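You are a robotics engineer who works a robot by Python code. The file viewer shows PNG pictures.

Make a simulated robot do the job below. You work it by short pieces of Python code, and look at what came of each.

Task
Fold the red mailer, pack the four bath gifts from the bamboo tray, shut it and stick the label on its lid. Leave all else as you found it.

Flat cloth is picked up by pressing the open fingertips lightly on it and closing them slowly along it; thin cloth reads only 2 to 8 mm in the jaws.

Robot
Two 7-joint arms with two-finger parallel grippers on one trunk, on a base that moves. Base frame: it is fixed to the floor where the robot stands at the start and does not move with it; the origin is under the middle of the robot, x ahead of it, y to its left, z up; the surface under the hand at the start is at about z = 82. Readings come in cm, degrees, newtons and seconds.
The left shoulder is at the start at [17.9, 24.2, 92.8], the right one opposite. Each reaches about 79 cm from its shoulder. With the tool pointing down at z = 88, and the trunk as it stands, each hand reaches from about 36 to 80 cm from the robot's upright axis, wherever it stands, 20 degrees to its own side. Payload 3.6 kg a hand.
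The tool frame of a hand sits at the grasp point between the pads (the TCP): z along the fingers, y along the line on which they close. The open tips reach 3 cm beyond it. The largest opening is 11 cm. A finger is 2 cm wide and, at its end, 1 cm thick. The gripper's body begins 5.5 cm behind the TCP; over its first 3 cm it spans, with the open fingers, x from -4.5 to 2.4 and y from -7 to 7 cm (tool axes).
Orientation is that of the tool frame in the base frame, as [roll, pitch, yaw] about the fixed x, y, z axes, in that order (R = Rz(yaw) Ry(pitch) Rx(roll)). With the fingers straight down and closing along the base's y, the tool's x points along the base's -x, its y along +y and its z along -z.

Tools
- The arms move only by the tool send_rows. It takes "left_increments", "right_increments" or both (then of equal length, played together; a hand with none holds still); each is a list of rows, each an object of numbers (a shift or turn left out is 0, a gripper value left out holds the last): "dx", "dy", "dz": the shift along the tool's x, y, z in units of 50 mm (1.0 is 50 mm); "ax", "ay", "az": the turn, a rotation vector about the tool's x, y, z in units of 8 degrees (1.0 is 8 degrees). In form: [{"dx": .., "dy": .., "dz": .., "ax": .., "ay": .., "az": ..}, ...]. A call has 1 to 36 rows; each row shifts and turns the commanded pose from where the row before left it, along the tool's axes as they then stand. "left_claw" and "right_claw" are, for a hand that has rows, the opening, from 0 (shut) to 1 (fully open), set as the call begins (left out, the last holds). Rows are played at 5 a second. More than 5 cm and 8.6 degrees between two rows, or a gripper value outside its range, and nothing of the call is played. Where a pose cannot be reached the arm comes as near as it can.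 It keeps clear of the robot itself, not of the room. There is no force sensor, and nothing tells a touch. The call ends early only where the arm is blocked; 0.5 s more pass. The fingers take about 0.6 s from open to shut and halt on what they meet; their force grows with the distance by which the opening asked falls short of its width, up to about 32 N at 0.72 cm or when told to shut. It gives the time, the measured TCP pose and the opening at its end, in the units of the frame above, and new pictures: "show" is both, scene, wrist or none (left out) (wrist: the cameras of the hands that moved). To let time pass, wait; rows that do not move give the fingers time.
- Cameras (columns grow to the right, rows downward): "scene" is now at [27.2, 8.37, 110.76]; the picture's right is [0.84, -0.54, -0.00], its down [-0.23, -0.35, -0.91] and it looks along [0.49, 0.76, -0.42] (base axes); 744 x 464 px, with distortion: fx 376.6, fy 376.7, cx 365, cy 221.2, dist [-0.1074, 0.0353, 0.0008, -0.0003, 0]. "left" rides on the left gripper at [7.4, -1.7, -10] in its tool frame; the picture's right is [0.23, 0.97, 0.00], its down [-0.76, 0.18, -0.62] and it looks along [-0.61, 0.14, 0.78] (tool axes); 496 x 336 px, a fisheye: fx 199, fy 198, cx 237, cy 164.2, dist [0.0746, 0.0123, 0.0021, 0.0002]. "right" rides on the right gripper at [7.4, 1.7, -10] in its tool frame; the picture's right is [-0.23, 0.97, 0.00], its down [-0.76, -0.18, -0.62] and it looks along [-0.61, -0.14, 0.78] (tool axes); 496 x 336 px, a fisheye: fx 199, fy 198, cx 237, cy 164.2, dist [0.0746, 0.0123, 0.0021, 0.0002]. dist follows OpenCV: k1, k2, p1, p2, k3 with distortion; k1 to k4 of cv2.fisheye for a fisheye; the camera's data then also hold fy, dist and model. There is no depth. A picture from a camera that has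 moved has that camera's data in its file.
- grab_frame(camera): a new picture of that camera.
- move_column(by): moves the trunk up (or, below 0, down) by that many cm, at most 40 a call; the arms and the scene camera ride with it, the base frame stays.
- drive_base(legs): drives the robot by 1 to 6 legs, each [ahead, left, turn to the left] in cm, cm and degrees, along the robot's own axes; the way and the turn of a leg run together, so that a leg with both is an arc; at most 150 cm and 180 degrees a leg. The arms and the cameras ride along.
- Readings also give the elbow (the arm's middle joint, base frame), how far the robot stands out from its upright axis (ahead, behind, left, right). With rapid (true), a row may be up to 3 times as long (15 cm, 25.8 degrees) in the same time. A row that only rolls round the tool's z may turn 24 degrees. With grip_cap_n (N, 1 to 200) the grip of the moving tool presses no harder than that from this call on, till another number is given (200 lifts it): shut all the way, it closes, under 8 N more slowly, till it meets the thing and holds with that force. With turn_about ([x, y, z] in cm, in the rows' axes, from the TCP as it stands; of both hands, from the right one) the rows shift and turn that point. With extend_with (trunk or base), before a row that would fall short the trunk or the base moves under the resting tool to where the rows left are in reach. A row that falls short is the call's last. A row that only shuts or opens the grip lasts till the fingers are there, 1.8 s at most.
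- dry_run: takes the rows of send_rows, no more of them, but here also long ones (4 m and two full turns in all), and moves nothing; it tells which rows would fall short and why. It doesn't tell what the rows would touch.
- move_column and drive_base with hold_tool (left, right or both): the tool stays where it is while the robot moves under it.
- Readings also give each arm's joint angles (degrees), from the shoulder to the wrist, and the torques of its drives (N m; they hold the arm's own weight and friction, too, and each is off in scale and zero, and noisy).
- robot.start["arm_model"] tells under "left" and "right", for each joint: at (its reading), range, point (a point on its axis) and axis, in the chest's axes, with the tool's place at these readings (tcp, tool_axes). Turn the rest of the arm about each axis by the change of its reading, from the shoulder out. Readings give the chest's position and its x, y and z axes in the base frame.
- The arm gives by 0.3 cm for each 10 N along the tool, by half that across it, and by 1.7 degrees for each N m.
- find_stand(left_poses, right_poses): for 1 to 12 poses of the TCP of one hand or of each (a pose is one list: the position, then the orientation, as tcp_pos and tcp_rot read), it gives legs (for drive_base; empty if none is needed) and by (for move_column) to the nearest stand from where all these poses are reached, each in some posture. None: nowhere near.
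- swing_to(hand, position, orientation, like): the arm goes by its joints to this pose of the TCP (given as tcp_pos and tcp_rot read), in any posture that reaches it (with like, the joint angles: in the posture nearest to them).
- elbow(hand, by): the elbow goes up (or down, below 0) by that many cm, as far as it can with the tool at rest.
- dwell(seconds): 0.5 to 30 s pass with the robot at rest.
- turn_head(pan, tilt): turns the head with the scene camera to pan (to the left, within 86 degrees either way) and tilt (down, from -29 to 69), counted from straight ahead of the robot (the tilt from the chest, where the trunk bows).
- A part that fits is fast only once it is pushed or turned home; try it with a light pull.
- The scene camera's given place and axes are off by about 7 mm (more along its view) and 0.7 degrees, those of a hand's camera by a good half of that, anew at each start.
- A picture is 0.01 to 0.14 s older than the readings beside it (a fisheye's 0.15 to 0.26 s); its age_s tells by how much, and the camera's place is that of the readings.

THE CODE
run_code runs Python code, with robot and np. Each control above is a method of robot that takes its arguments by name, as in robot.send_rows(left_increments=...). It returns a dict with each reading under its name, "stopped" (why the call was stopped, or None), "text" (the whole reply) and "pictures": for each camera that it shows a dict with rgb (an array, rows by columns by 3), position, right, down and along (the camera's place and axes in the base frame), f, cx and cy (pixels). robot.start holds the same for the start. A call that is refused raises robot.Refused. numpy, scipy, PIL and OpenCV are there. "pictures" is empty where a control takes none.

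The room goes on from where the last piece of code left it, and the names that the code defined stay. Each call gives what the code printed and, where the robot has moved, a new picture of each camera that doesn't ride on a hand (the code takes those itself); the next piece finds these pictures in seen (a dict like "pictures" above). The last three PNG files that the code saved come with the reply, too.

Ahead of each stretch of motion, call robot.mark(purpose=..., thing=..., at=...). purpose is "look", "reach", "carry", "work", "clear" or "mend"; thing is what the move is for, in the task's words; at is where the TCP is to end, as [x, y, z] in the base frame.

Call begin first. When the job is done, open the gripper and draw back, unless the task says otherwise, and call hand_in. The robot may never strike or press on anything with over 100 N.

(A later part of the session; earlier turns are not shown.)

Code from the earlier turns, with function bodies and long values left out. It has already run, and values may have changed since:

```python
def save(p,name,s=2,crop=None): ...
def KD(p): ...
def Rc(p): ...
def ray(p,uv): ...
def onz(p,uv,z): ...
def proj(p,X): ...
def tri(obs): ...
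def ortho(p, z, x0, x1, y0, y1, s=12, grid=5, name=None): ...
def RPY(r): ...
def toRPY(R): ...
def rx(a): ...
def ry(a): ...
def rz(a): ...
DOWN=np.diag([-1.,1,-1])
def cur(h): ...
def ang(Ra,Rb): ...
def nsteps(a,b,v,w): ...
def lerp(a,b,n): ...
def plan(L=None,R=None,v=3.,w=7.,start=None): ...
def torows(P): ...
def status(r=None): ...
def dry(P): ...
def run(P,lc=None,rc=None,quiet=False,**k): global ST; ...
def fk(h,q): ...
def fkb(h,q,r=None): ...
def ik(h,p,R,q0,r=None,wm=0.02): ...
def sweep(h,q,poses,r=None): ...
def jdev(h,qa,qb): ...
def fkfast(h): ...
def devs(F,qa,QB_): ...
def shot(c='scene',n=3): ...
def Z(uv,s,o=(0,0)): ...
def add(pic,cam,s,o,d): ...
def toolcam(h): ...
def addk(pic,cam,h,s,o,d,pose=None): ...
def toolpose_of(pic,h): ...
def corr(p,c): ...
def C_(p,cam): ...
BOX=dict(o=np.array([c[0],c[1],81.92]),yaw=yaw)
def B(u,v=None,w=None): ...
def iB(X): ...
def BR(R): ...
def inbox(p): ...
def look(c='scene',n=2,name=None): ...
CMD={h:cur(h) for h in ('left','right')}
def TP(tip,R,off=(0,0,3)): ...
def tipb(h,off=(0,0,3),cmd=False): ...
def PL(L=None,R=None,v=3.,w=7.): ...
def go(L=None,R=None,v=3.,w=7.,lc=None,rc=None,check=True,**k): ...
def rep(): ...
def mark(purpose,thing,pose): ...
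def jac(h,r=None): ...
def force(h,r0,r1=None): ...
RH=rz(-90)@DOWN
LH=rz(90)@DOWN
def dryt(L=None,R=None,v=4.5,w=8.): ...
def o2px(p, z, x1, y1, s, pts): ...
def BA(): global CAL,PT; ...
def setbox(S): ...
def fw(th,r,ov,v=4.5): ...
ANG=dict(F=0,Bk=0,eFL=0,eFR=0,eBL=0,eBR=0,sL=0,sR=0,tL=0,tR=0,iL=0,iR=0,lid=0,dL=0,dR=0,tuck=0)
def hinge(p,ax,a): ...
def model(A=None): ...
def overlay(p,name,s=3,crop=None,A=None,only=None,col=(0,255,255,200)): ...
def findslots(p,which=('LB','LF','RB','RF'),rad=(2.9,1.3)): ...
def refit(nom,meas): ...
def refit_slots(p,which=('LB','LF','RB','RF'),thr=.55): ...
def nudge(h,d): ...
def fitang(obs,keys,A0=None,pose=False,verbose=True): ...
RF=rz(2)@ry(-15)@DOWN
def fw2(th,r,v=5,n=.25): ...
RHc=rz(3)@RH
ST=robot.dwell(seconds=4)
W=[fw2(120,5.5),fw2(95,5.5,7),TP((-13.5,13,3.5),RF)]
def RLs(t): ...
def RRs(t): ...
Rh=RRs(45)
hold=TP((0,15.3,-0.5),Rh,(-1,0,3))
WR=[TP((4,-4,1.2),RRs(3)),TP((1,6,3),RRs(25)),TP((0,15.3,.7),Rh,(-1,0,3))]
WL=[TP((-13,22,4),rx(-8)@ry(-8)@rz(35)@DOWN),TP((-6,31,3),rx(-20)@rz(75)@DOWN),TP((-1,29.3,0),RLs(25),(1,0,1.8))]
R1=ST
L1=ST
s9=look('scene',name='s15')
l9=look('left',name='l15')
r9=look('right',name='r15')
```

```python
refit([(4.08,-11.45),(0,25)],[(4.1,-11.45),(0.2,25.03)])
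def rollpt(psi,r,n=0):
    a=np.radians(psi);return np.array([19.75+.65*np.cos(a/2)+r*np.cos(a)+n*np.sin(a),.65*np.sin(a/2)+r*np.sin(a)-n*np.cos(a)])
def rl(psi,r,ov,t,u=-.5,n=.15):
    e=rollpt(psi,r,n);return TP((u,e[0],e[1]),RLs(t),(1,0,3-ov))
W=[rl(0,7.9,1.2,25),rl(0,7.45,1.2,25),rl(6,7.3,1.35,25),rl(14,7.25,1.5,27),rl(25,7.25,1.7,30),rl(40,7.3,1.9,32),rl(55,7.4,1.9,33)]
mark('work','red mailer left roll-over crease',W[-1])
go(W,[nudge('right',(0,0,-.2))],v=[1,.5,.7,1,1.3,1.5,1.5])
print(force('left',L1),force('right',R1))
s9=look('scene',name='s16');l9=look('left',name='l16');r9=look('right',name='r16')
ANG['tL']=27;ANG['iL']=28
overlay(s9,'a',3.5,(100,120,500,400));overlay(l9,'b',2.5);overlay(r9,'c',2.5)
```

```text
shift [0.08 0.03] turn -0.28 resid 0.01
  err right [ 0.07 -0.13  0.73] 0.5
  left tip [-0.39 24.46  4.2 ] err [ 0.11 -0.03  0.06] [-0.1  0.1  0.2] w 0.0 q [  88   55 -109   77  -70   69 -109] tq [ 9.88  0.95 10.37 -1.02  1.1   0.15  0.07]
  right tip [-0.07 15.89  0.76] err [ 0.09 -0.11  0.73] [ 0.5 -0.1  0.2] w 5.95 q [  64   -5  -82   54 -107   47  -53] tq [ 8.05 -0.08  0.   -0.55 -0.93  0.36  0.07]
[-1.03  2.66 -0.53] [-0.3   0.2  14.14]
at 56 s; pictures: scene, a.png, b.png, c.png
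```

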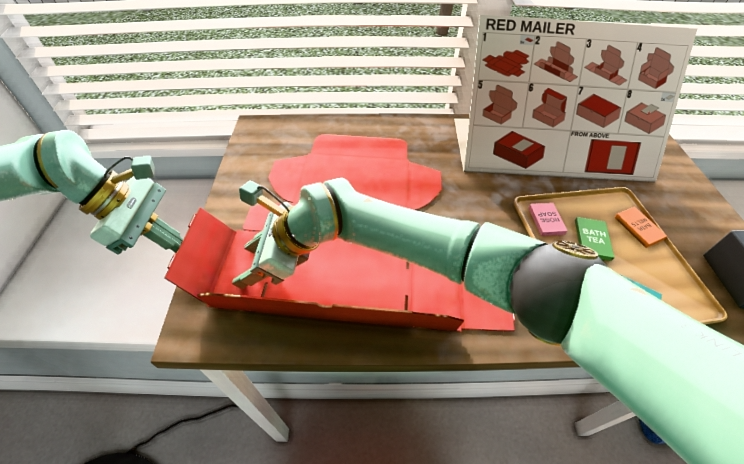

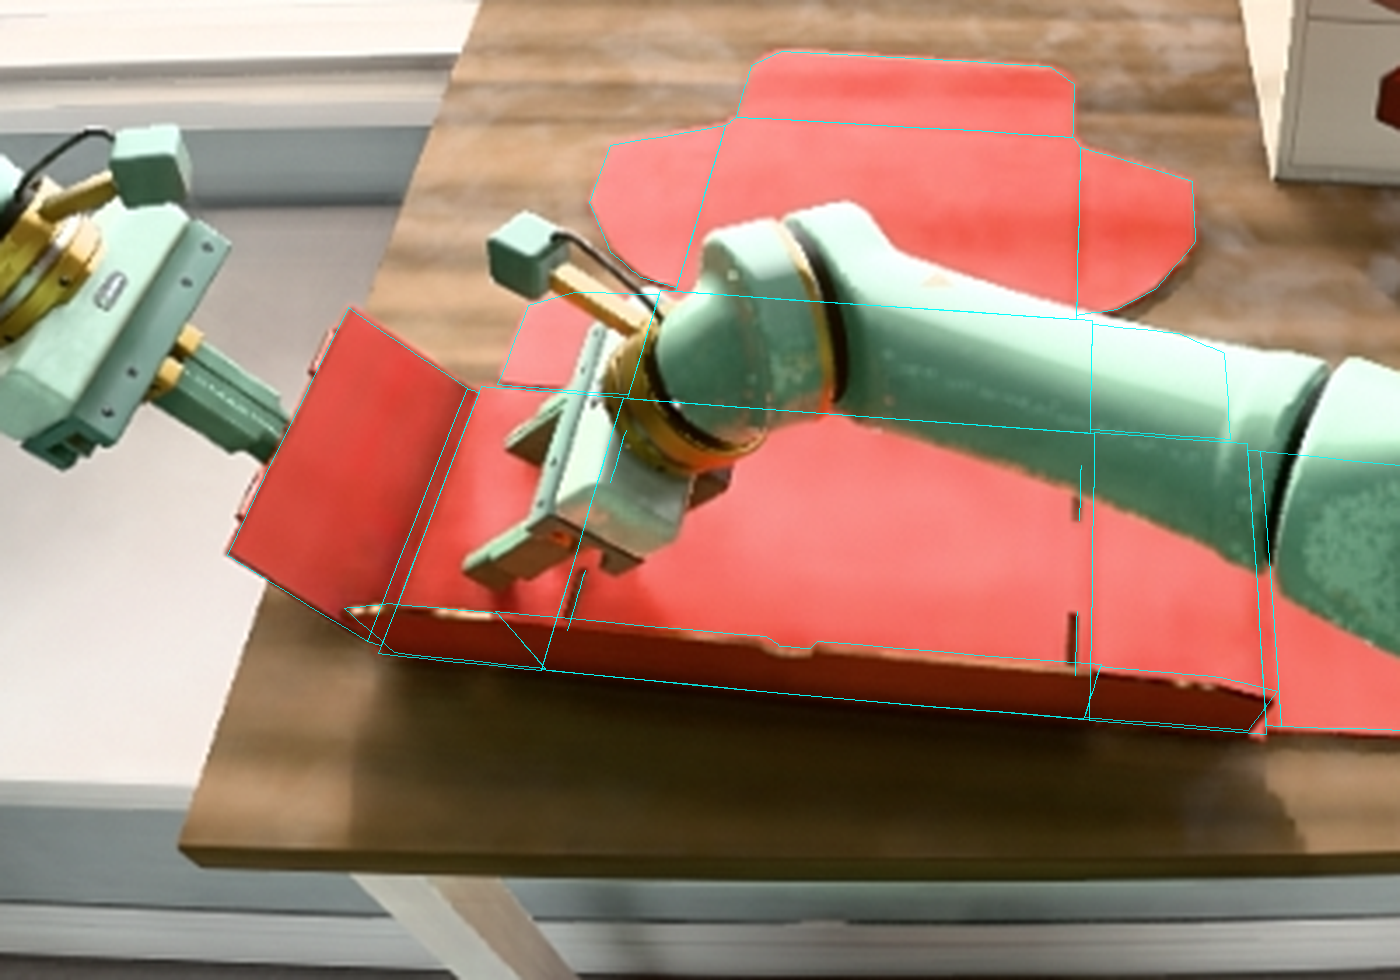

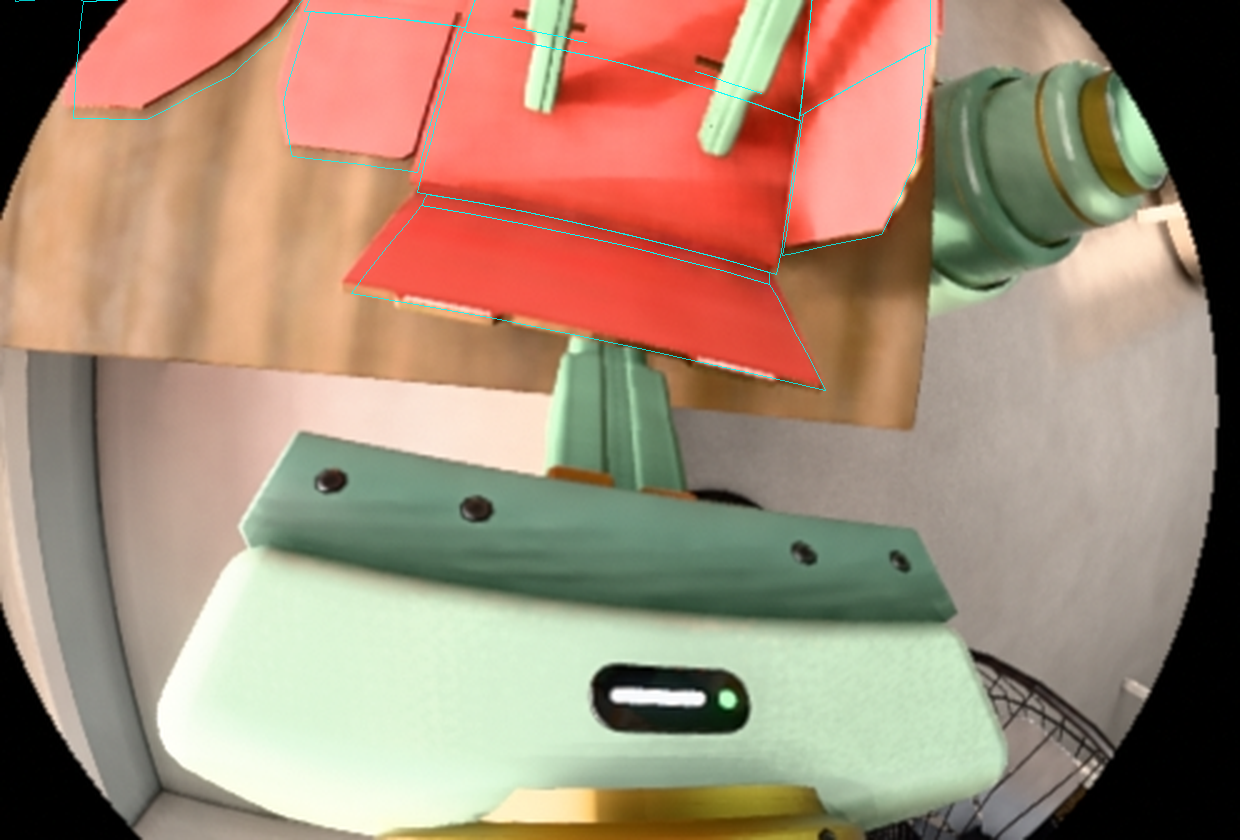

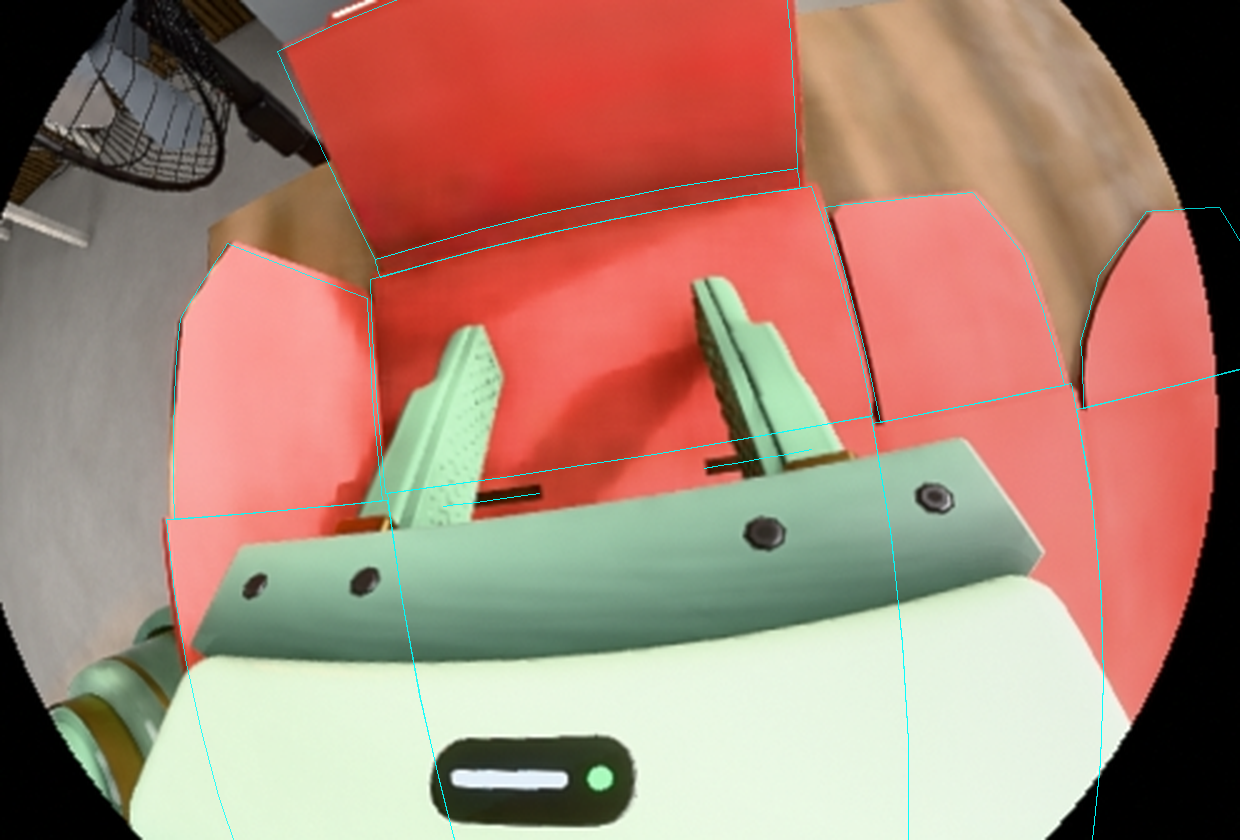

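```python
W=[rl(68,5.7,0,35,n=.25),rl(85,5.8,0,37,n=.25),rl(102,5.8,0,39,n=.25),rl(120,5.8,0,41,n=.25),rl(137,5.8,0,42,n=.25)]
mark('work','red mailer left roll-over crease',W[-1])
go(W,None,v=1.8)
print(force('left',L1),force('right',R1))
s9=look('scene',name='s17');l9=look('left',name='l17');r9=look('right',name='r17')
ANG['tL']=68;ANG['iL']=68
overlay(s9,'a',5,(150,170,400,350));overlay(l9,'b',2.5);overlay(r9,'c',2.5)
```

```text
left tip [-0.39 16.75  4.28] err [0.11 0.09 0.21] [-0.  -0.1  0. ] w 0.0 q [  82   51 -103   80  -64   63 -106] tq [ 9.63  1.16  9.98 -0.27  0.9  -0.01  0.1 ]
  right tip [-0.07 15.89  0.76] err [ 0.09 -0.11  0.73] [ 0.5 -0.1  0.2] w 5.95 q [  64   -5  -82   54 -107   47  -53] tq [ 7.92 -0.23  0.13 -0.41 -0.82  0.43 -0.02]
[ 0.9   2.53 -1.29] [ 0.18  0.4  13.82]
at 58 s; pictures: scene, a.png, b.png, c.png
```

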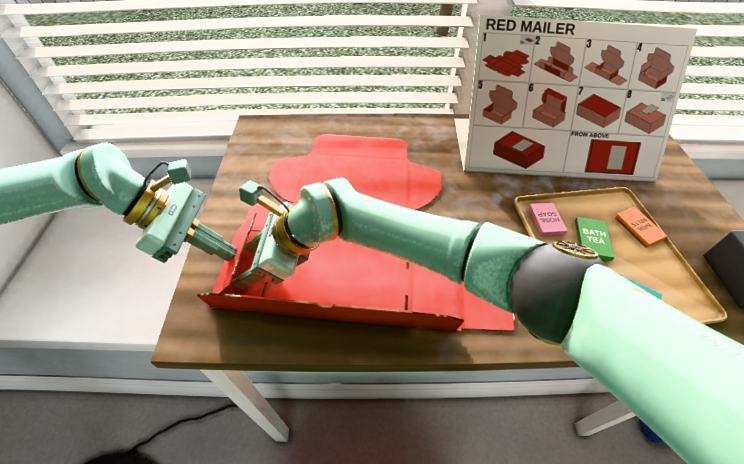

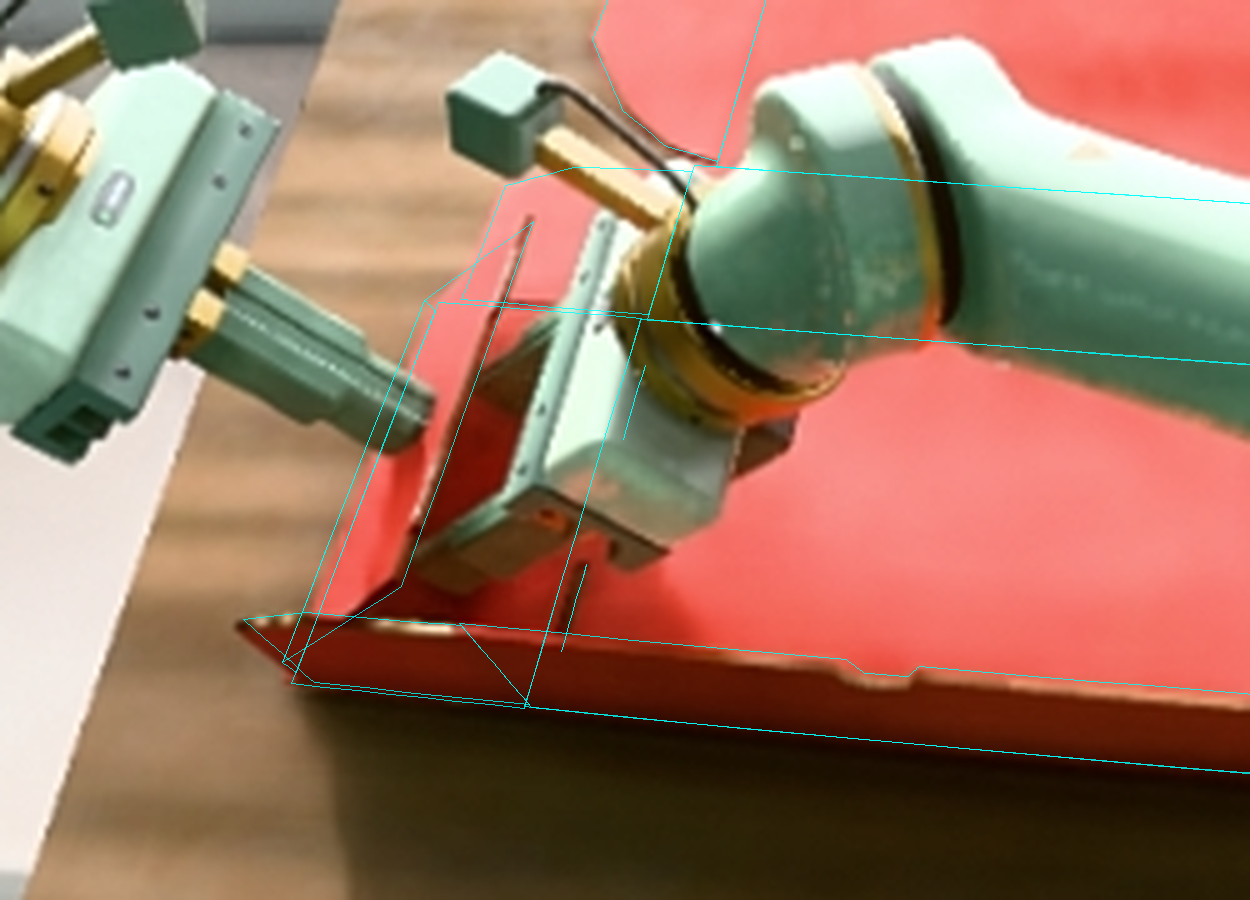

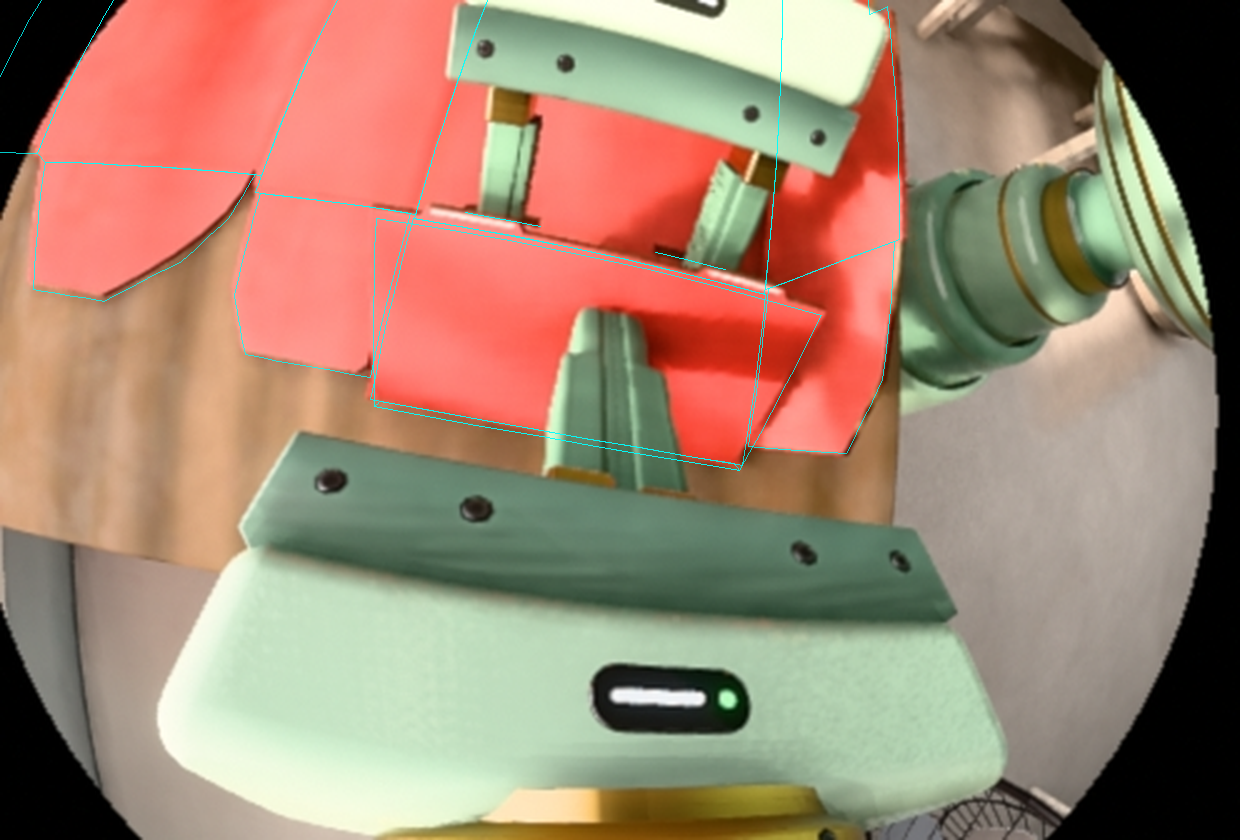

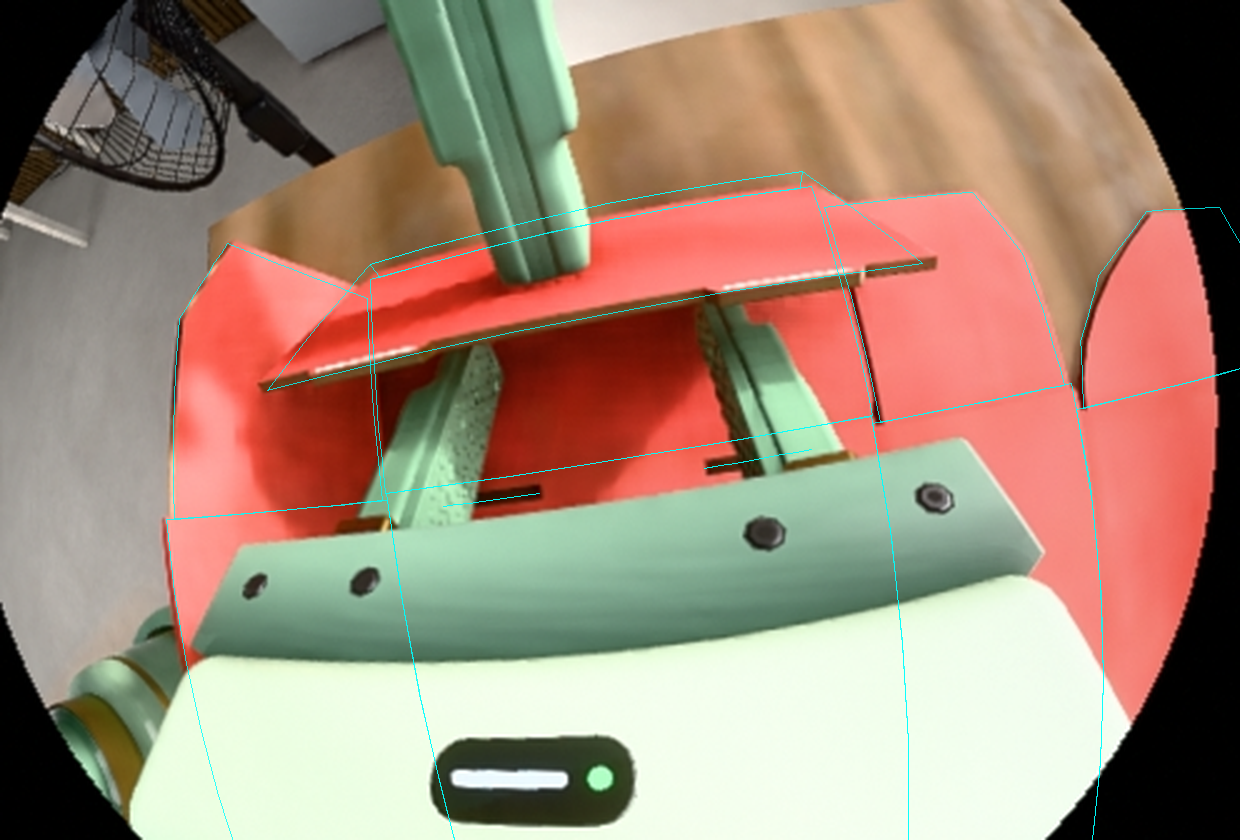

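```python
def Rdir(d,h='left',roll=0):
    "tool pointing against d (tip->wrist), closing axis level, camera on top"
    z=-np.array(d,float);z/=np.linalg.norm(z);x=np.array([0,0,1.])-z*z[2];x/=np.linalg.norm(x)
    return np.stack([x,np.cross(z,x),z],1)@rz(roll)
W=[rl(115,5.8,0,41,n=.25),rl(90,5.8,0,41,n=.25),rl(62,6,0,42,n=.25),TP((1,29,4.5),RLs(45))]
mark('clear','red mailer left roll-over crease',W[-1])
go(W,None,v=2.2)
d0=(-.45,.68,.58)
Rp=ry(-9)@RH
WR=[TP((0,13,3.5),RRs(42)),TP((-3,3,9),ry(-4)@RRs(18)),TP((-9.2,-2.6,9.6),Rp)]
WL=[TP((5,29,5),Rdir((-.12,.7,.7))),TP((12,27,5),Rdir((-.3,.68,.66))),TP((16,25,5),Rdir(d0))]
print(dryt(WL,WR))
mark('reach','red mailer front wall',WR[-1])
go(WL,WR,v=3.2,rc=4/11)
s9=look('scene',name='s18');l9=look('left',name='l18');r9=look('right',name='r18')
ANG['tL']=15;ANG['iL']=15
overlay(s9,'a',3.5,(100,120,500,400));overlay(l9,'b',2.5);overlay(r9,'c',2.5)
```

```text
left tip [ 1.16 29.1   4.59] err [0.14 0.09 0.09] [ 0.1 -0.4  0.1] w 0.0 q [  81   50 -104   52  -60   87 -138] tq [10.07  1.59  8.01 -2.09  0.81  0.3   0.09]
  right tip [-0.07 15.89  0.76] err [ 0.09 -0.11  0.73] [ 0.5 -0.1  0.2] w 5.95 q [  64   -5  -82   54 -107   47  -53] tq [ 7.85 -0.74  0.18 -0.93 -0.86  0.37  0.  ]
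(9, 'every row is in reach')
  left tip [16.2  24.95  5.03] err [ 0.18 -0.05  0.02] [-0.2 -0.3  0.2] w 0.0 q [  74   35  -90   32  -45   66 -113] tq [11.91  2.4   6.77 -1.15  0.89  0.05  0.14]
  right tip [-9.19 -2.69  9.77] err [ 0.01 -0.09  0.17] [ 0.  -0.   0.2] w 4.01 q [  97    7 -105  107 -131   94  -12] tq [12.82  0.58  6.49 -0.71 -0.23 -0.08  0.13]
at 64 s; pictures: scene, a.png, b.png, c.png
```

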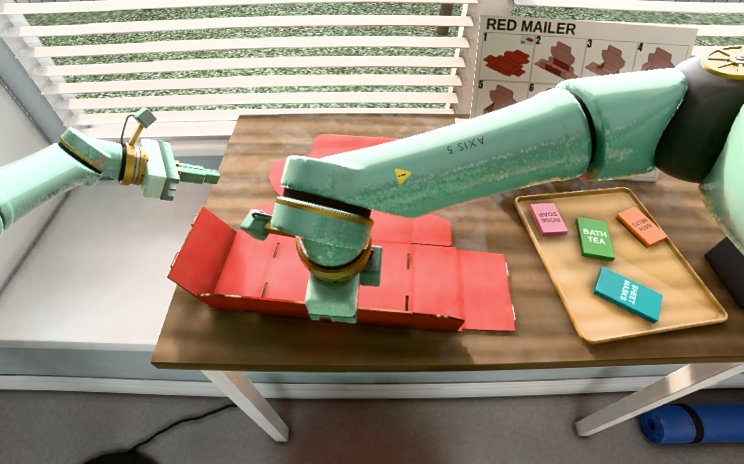

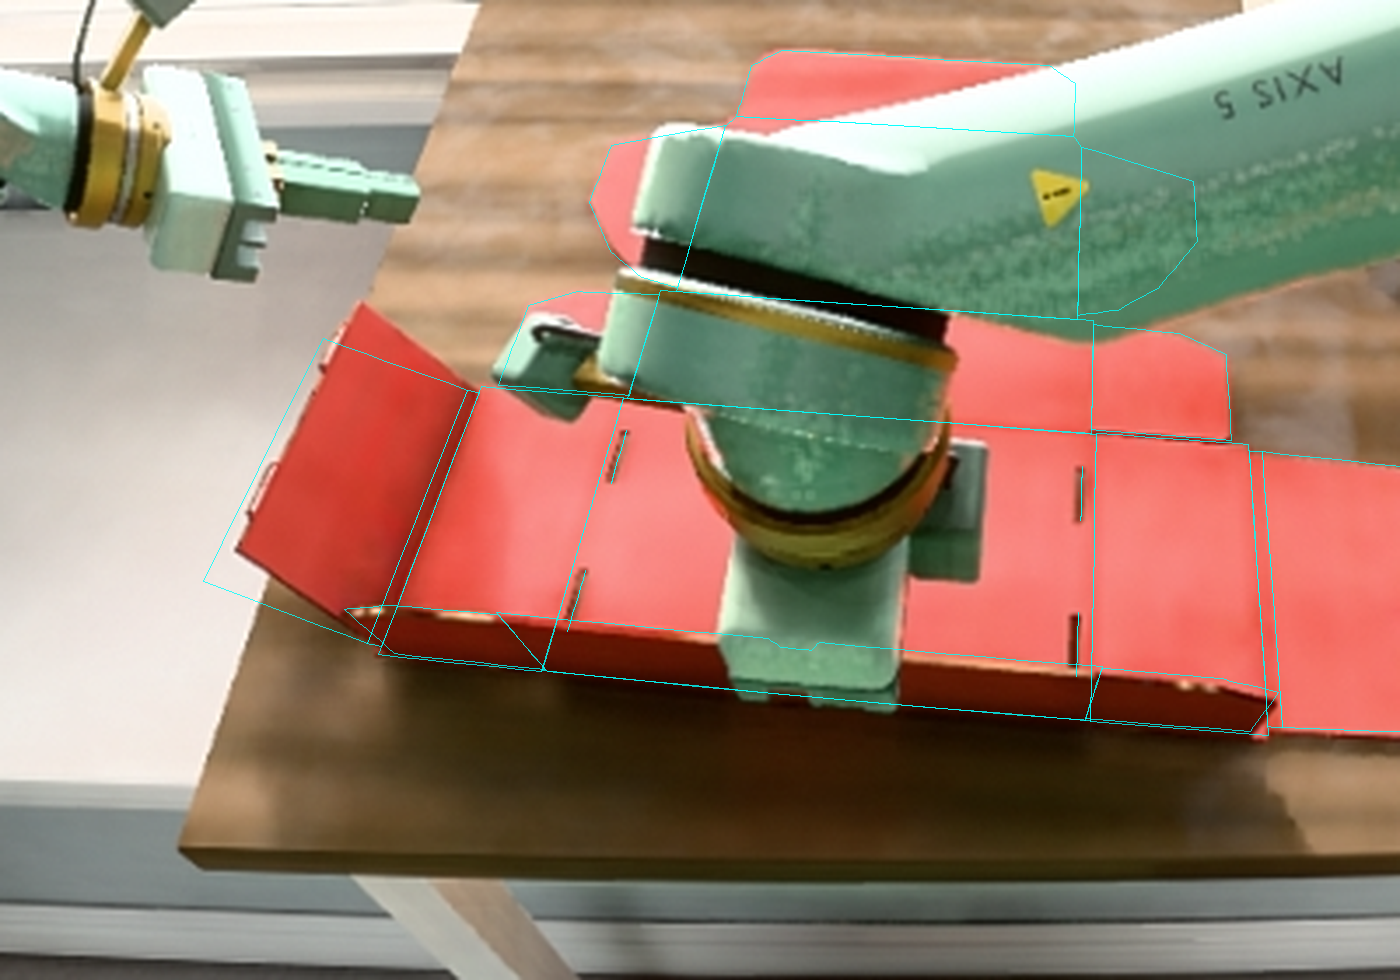

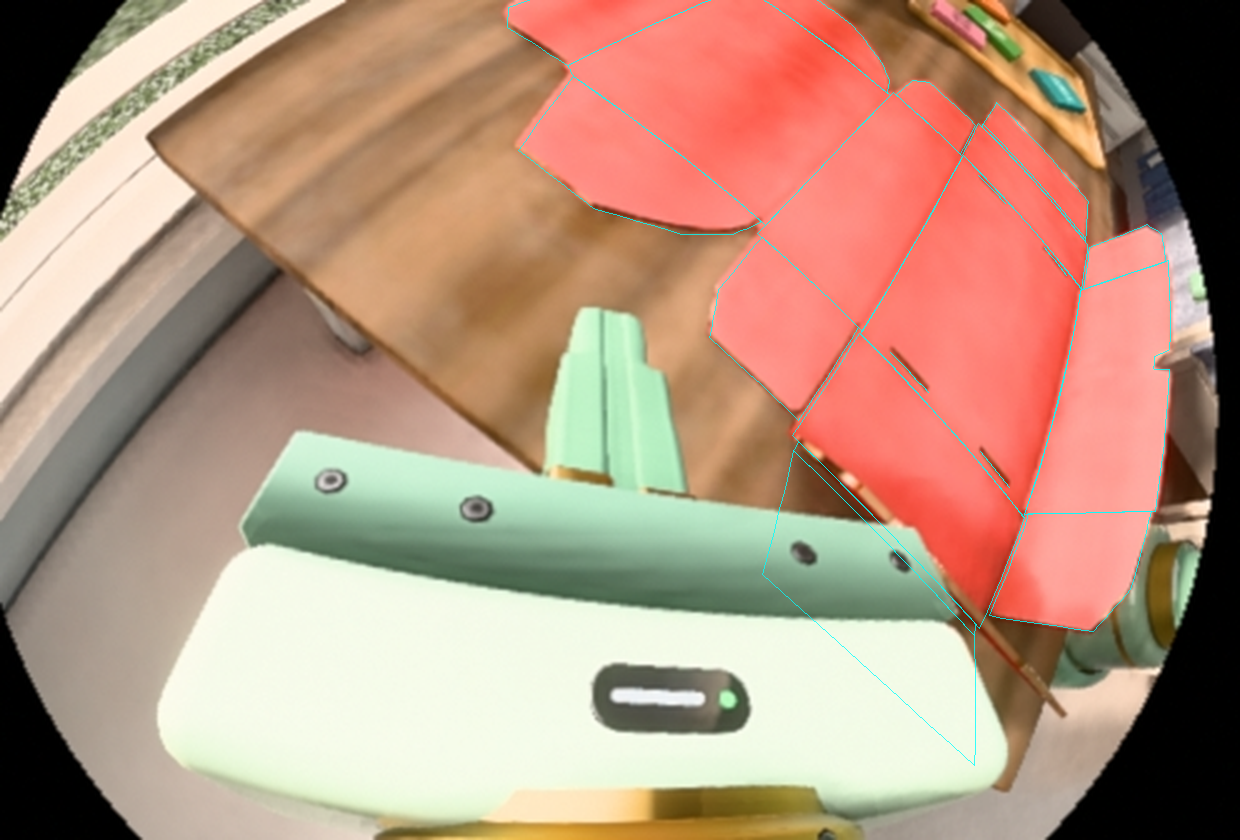

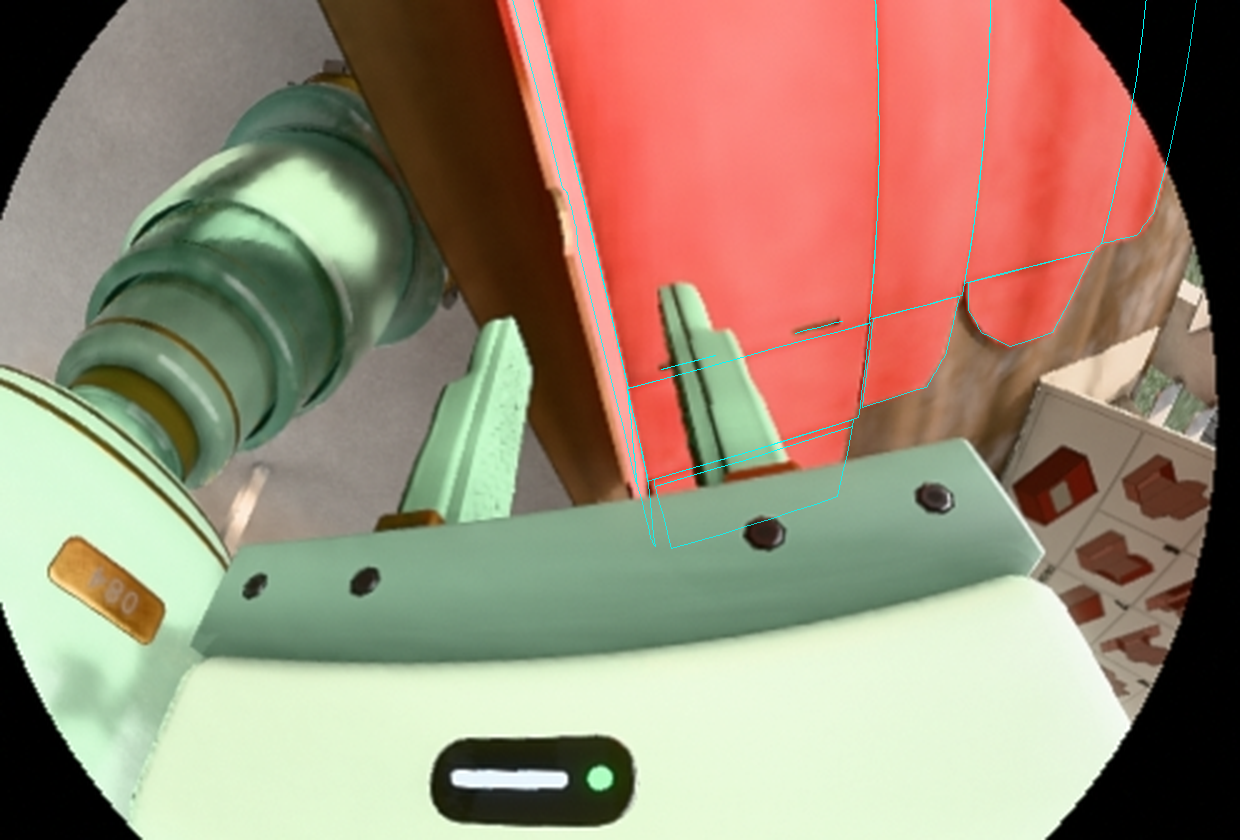

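```python
ANG.update(F=79.5,tL=30,iL=30)
mark('reach','red mailer lid',TP((23,19,1.2),Rdir(d0)))
ST=robot.move_column(by=-12,hold_tool='both');print(ST['stopped'],ST['chest position'],ST['stands out'])
CMD={h:cur(h) for h in CMD};rep()
def lidT(th): return hinge((7.7,0,0),(0,-1,0),th)
def bw(th,d,ac=16.2,ov=3.5,roll=0,side=1):
    d=np.array(d,float);d/=np.linalg.norm(d);T=lidT(th);dl=T[:3,:3].T@d
    C=np.array([7.7+ac,17.7*side,-.25])
    if dl[2]>0:
        m=np.array([0,-dl[2]*side,abs(dl[1])]);m/=np.linalg.norm(m)   # normal of edge and stick
        tip=C-1.1*m-ov*dl
    else:
        tip=C-ov*dl*[1,1,0];tip[2]=-.25-1.1*np.sqrt(1-dl[2]**2)
    return TP((T@np.r_[tip,1])[:3],Rdir(d,roll=roll))
D1={10:d0,20:(-.45,.7,.55),35:(-.45,.75,.48),50:(-.46,.79,.41),68:(-.46,.82,.35),85:(-.46,.83,.32)}
W=[bw(10,d0,ov=1.5)]+[bw(t,d,ov=2.5 if t==10 else 3.5) for t,d in D1.items()]
for w in W: print(iB(w[0]+w[1]@[0,0,3]))
print(dryt(W,None))
s9=look('scene',name='s19');overlay(s9,'a',2)
```

```text
None [20.37, 66.33, 109.98] [68.9, 28.9, 54.8, 31.6]
  left tip [16.16 25.1   5.21] err [0. 0. 0.] [0. 0. 0.] w 0.0 q [ 96  56 -96  71 -52  54 -87] tq [10.02  0.22 10.73 -1.34  0.85 -0.08  0.07]
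  right tip [-9.31 -2.57  9.88] err [0. 0. 0.] [0. 0. 0.] w 4.01 q [ 116    8  -92  116 -122  107  -12] tq [11.33  1.6   6.12 -2.16 -0.32 -0.15  0.12]
[24.51 17.44  0.91]
[24.96 16.76  0.33]
[24.86 16.    2.63]
[23.17 15.79  6.72]
[20.58 15.62 10.26]
[16.45 15.46 13.36]
[11.91 15.36 14.92]
(11, 'every row is in reach')
at 66 s; pictures: scene, a.png
```

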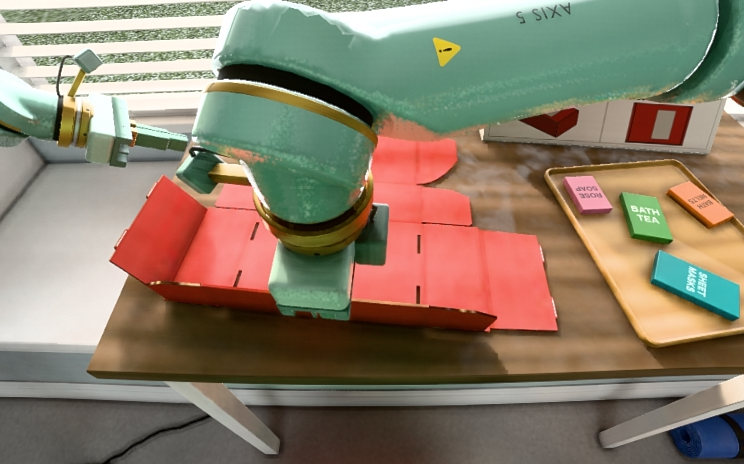

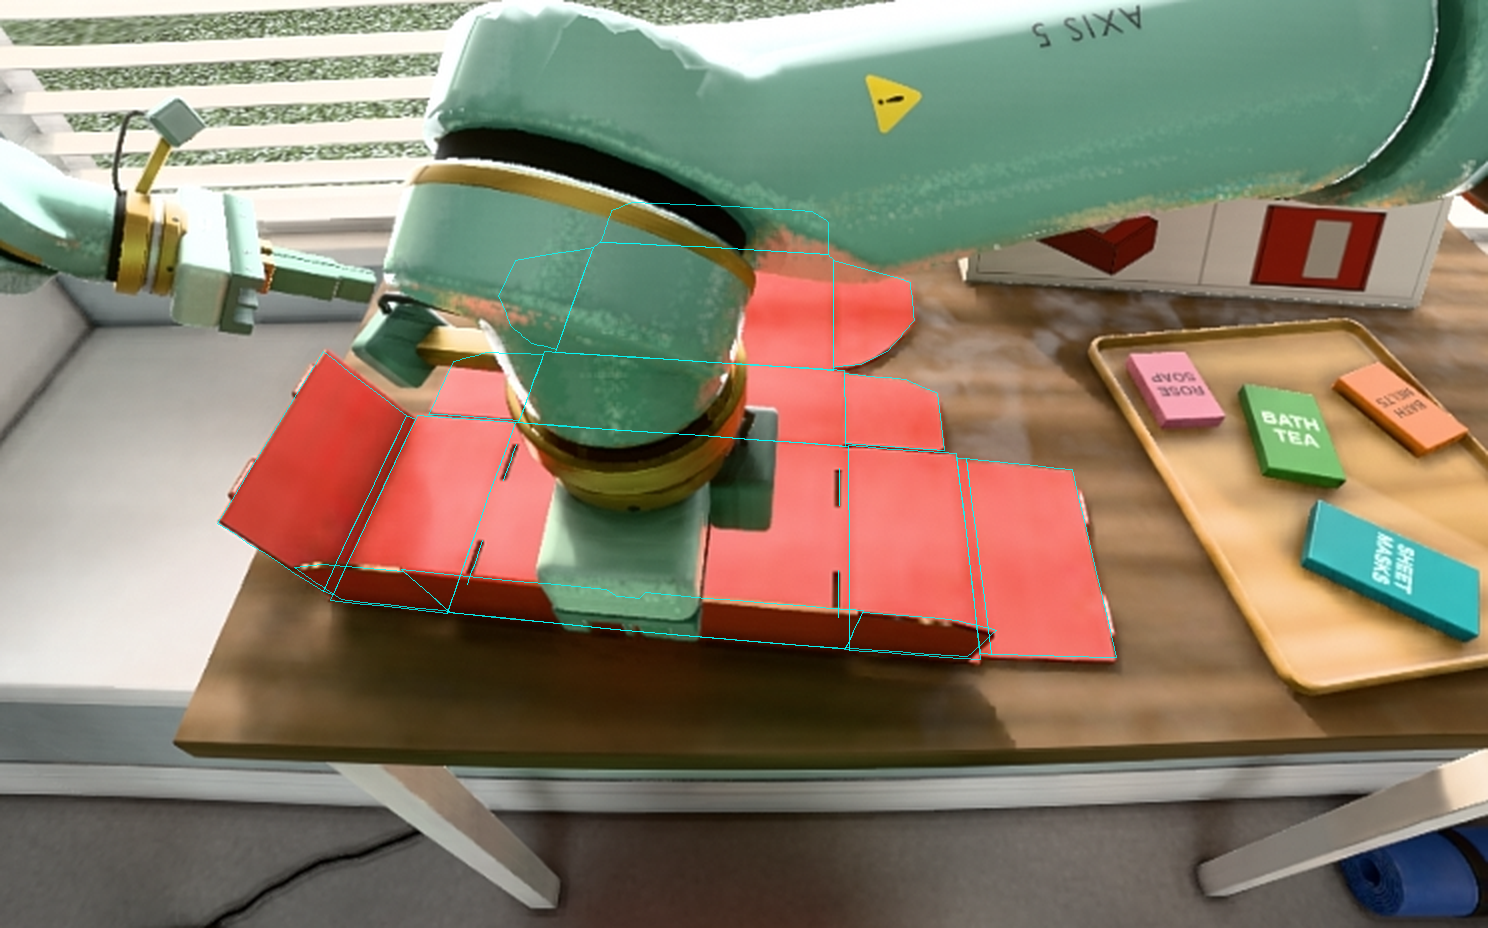

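```python
Rp=ry(-10.5)@RH
def rotpose(pose,T):
    "apply box-frame transform T to a base-frame pose"
    return (B(T[:3,:3]@iB(pose[0])+T[:3,3]),BR(T[:3,:3]@rz(-BOX['yaw'])@pose[1]))
g=TP((-8.55,-2.6,3.9),Rp)
pre=TP((22.8,20.3,.85),Rdir(d0))
mark('reach','red mailer front wall',g)
go([TP((21,22,2.2),Rdir(d0))],[g],v=2.2)
go(None,[g],rc=0)
up=[rotpose(g,hinge((37.2,0,-.27),(0,1,0),a)) for a in (6,13)]
mark('work','red mailer',up[-1])
go([pre,None],up,v=1.8)
s9=look('scene',name='s20');l9=look('left',name='l20')
save(s9,'a',2);save(l9,'b',3)
```

```text
left tip [20.84 21.84  2.16] err [-0.14 -0.15 -0.04] [-0.   0.1 -0.4] w 0.0 q [ 92  43 -94  55 -50  57 -92] tq [11.82  1.3   9.12 -0.93  0.73 -0.13  0.16]
  right tip [-8.48 -2.6   3.74] err [ 0.08  0.   -0.16] [ 0.   0.1 -0.1] w 4.01 q [ 110    7  -98  116 -129  102   -8] tq [11.96  1.99  6.5  -0.99 -0.27 -0.09  0.15]
  left tip [20.9  21.89  1.99] err [-0.08 -0.1  -0.21] [-0.   0.1 -0.4] w 0.0 q [ 92  43 -94  55 -50  57 -92] tq [11.81  1.48  9.29 -1.07  0.73 -0.06  0.13]
  right tip [-8.48 -2.6   3.79] err [ 0.08 -0.   -0.11] [ 0.1  0.1 -0.1] w 0.25 q [ 110    7  -98  116 -129  102   -8] tq [12.06  1.2   6.42 -0.8  -0.31 -0.11  0.11]
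  left tip [22.84 20.19  0.69] err [ 0.06 -0.11 -0.15] [ 0.1  0.1 -0.3] w 0.0 q [ 91  37 -93  48 -50  58 -94] tq [12.21  1.15  8.37 -1.16  0.75 -0.05  0.15]
  right tip [-6.41 -2.64 14.1 ] err [ 0.02 -0.05  0.02] [-0.  -0.2 -0.3] w 0.25 q [ 118   10  -89  102 -109  110  -29] tq [13.03  2.34  6.75 -2.29 -0.02  0.01  0.13]
at 70 s; pictures: scene, a.png, b.png
```

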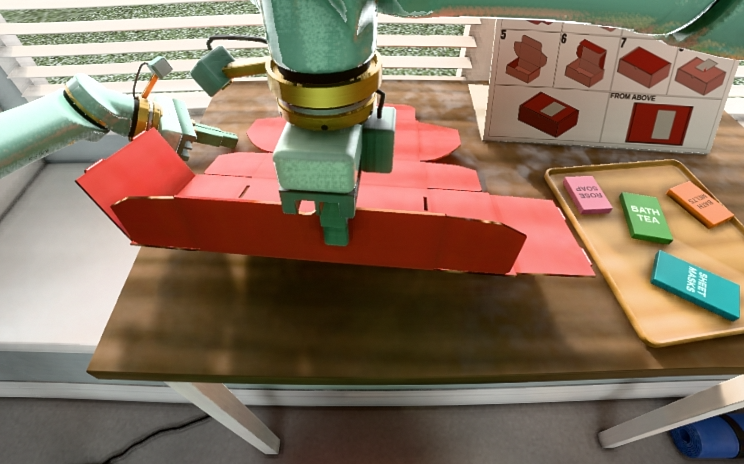

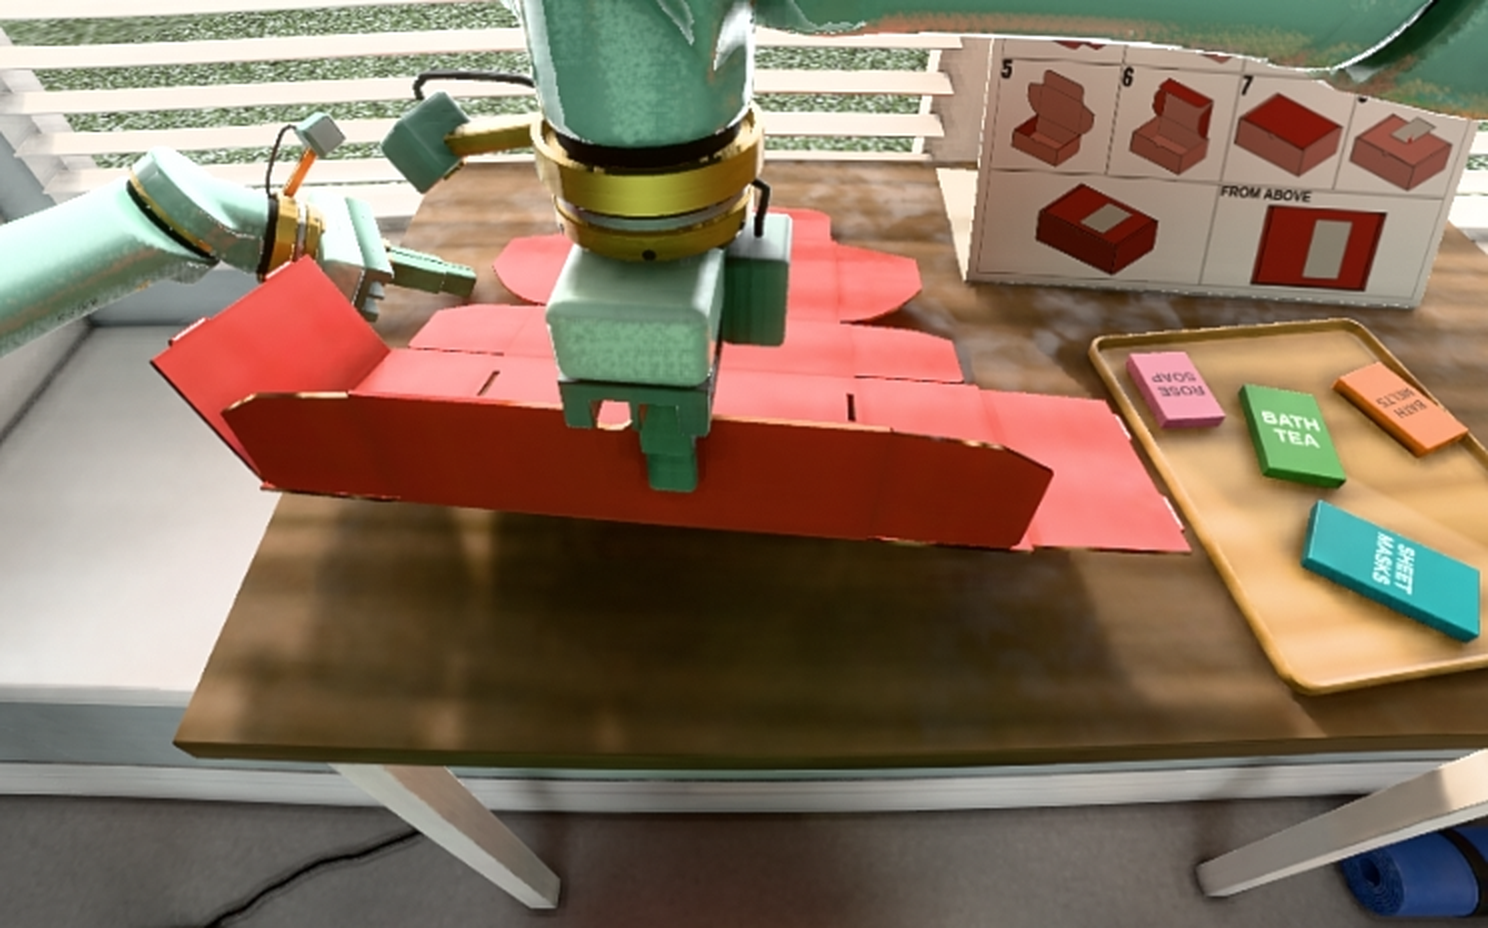

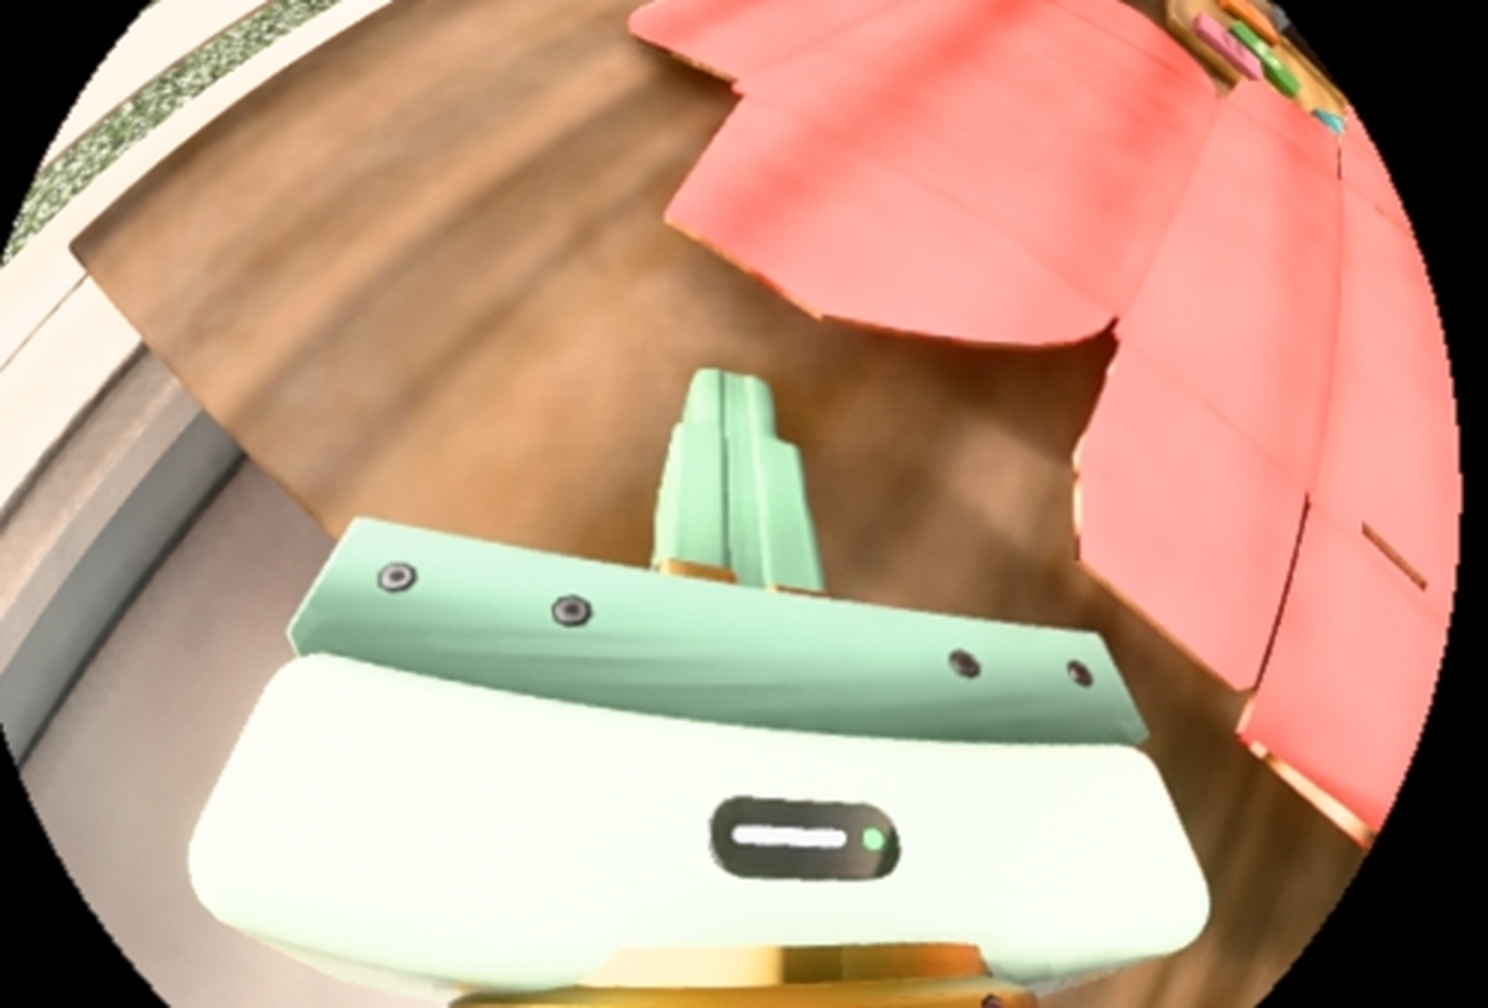

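```python
for nm,a,b in (('d21.9',(822,318),(496,263)),('d27',(665,218),(513,240)),('ear',(1078,560),(437,309))):
    X,e=tri([(l9,Z(a,3)),(s9,Z(b,2))]);print(nm,iB(X),np.round(e,2))
    d=ray(l9,Z(a,3))[0];o=iB(l9['position']);dd=d@rz(BOX['yaw']);vv=17.7 if nm!='ear' else 18.92;print('   on v plane',o+dd*(vv-o[1])/dd[1])
```

```text
d21.9 [22.35 17.41  2.96] [0.11 0.11]
   on v plane [22.25 17.7   3.2 ]
d27 [27.4  17.55  1.92] [0.08 0.08]
   on v plane [27.32 17.7   2.22]
ear [14.26 18.96  4.82] [0.07 0.07]
   on v plane [14.32 18.92  4.86]
at 70 s; pictures: none, as the robot has not moved
```

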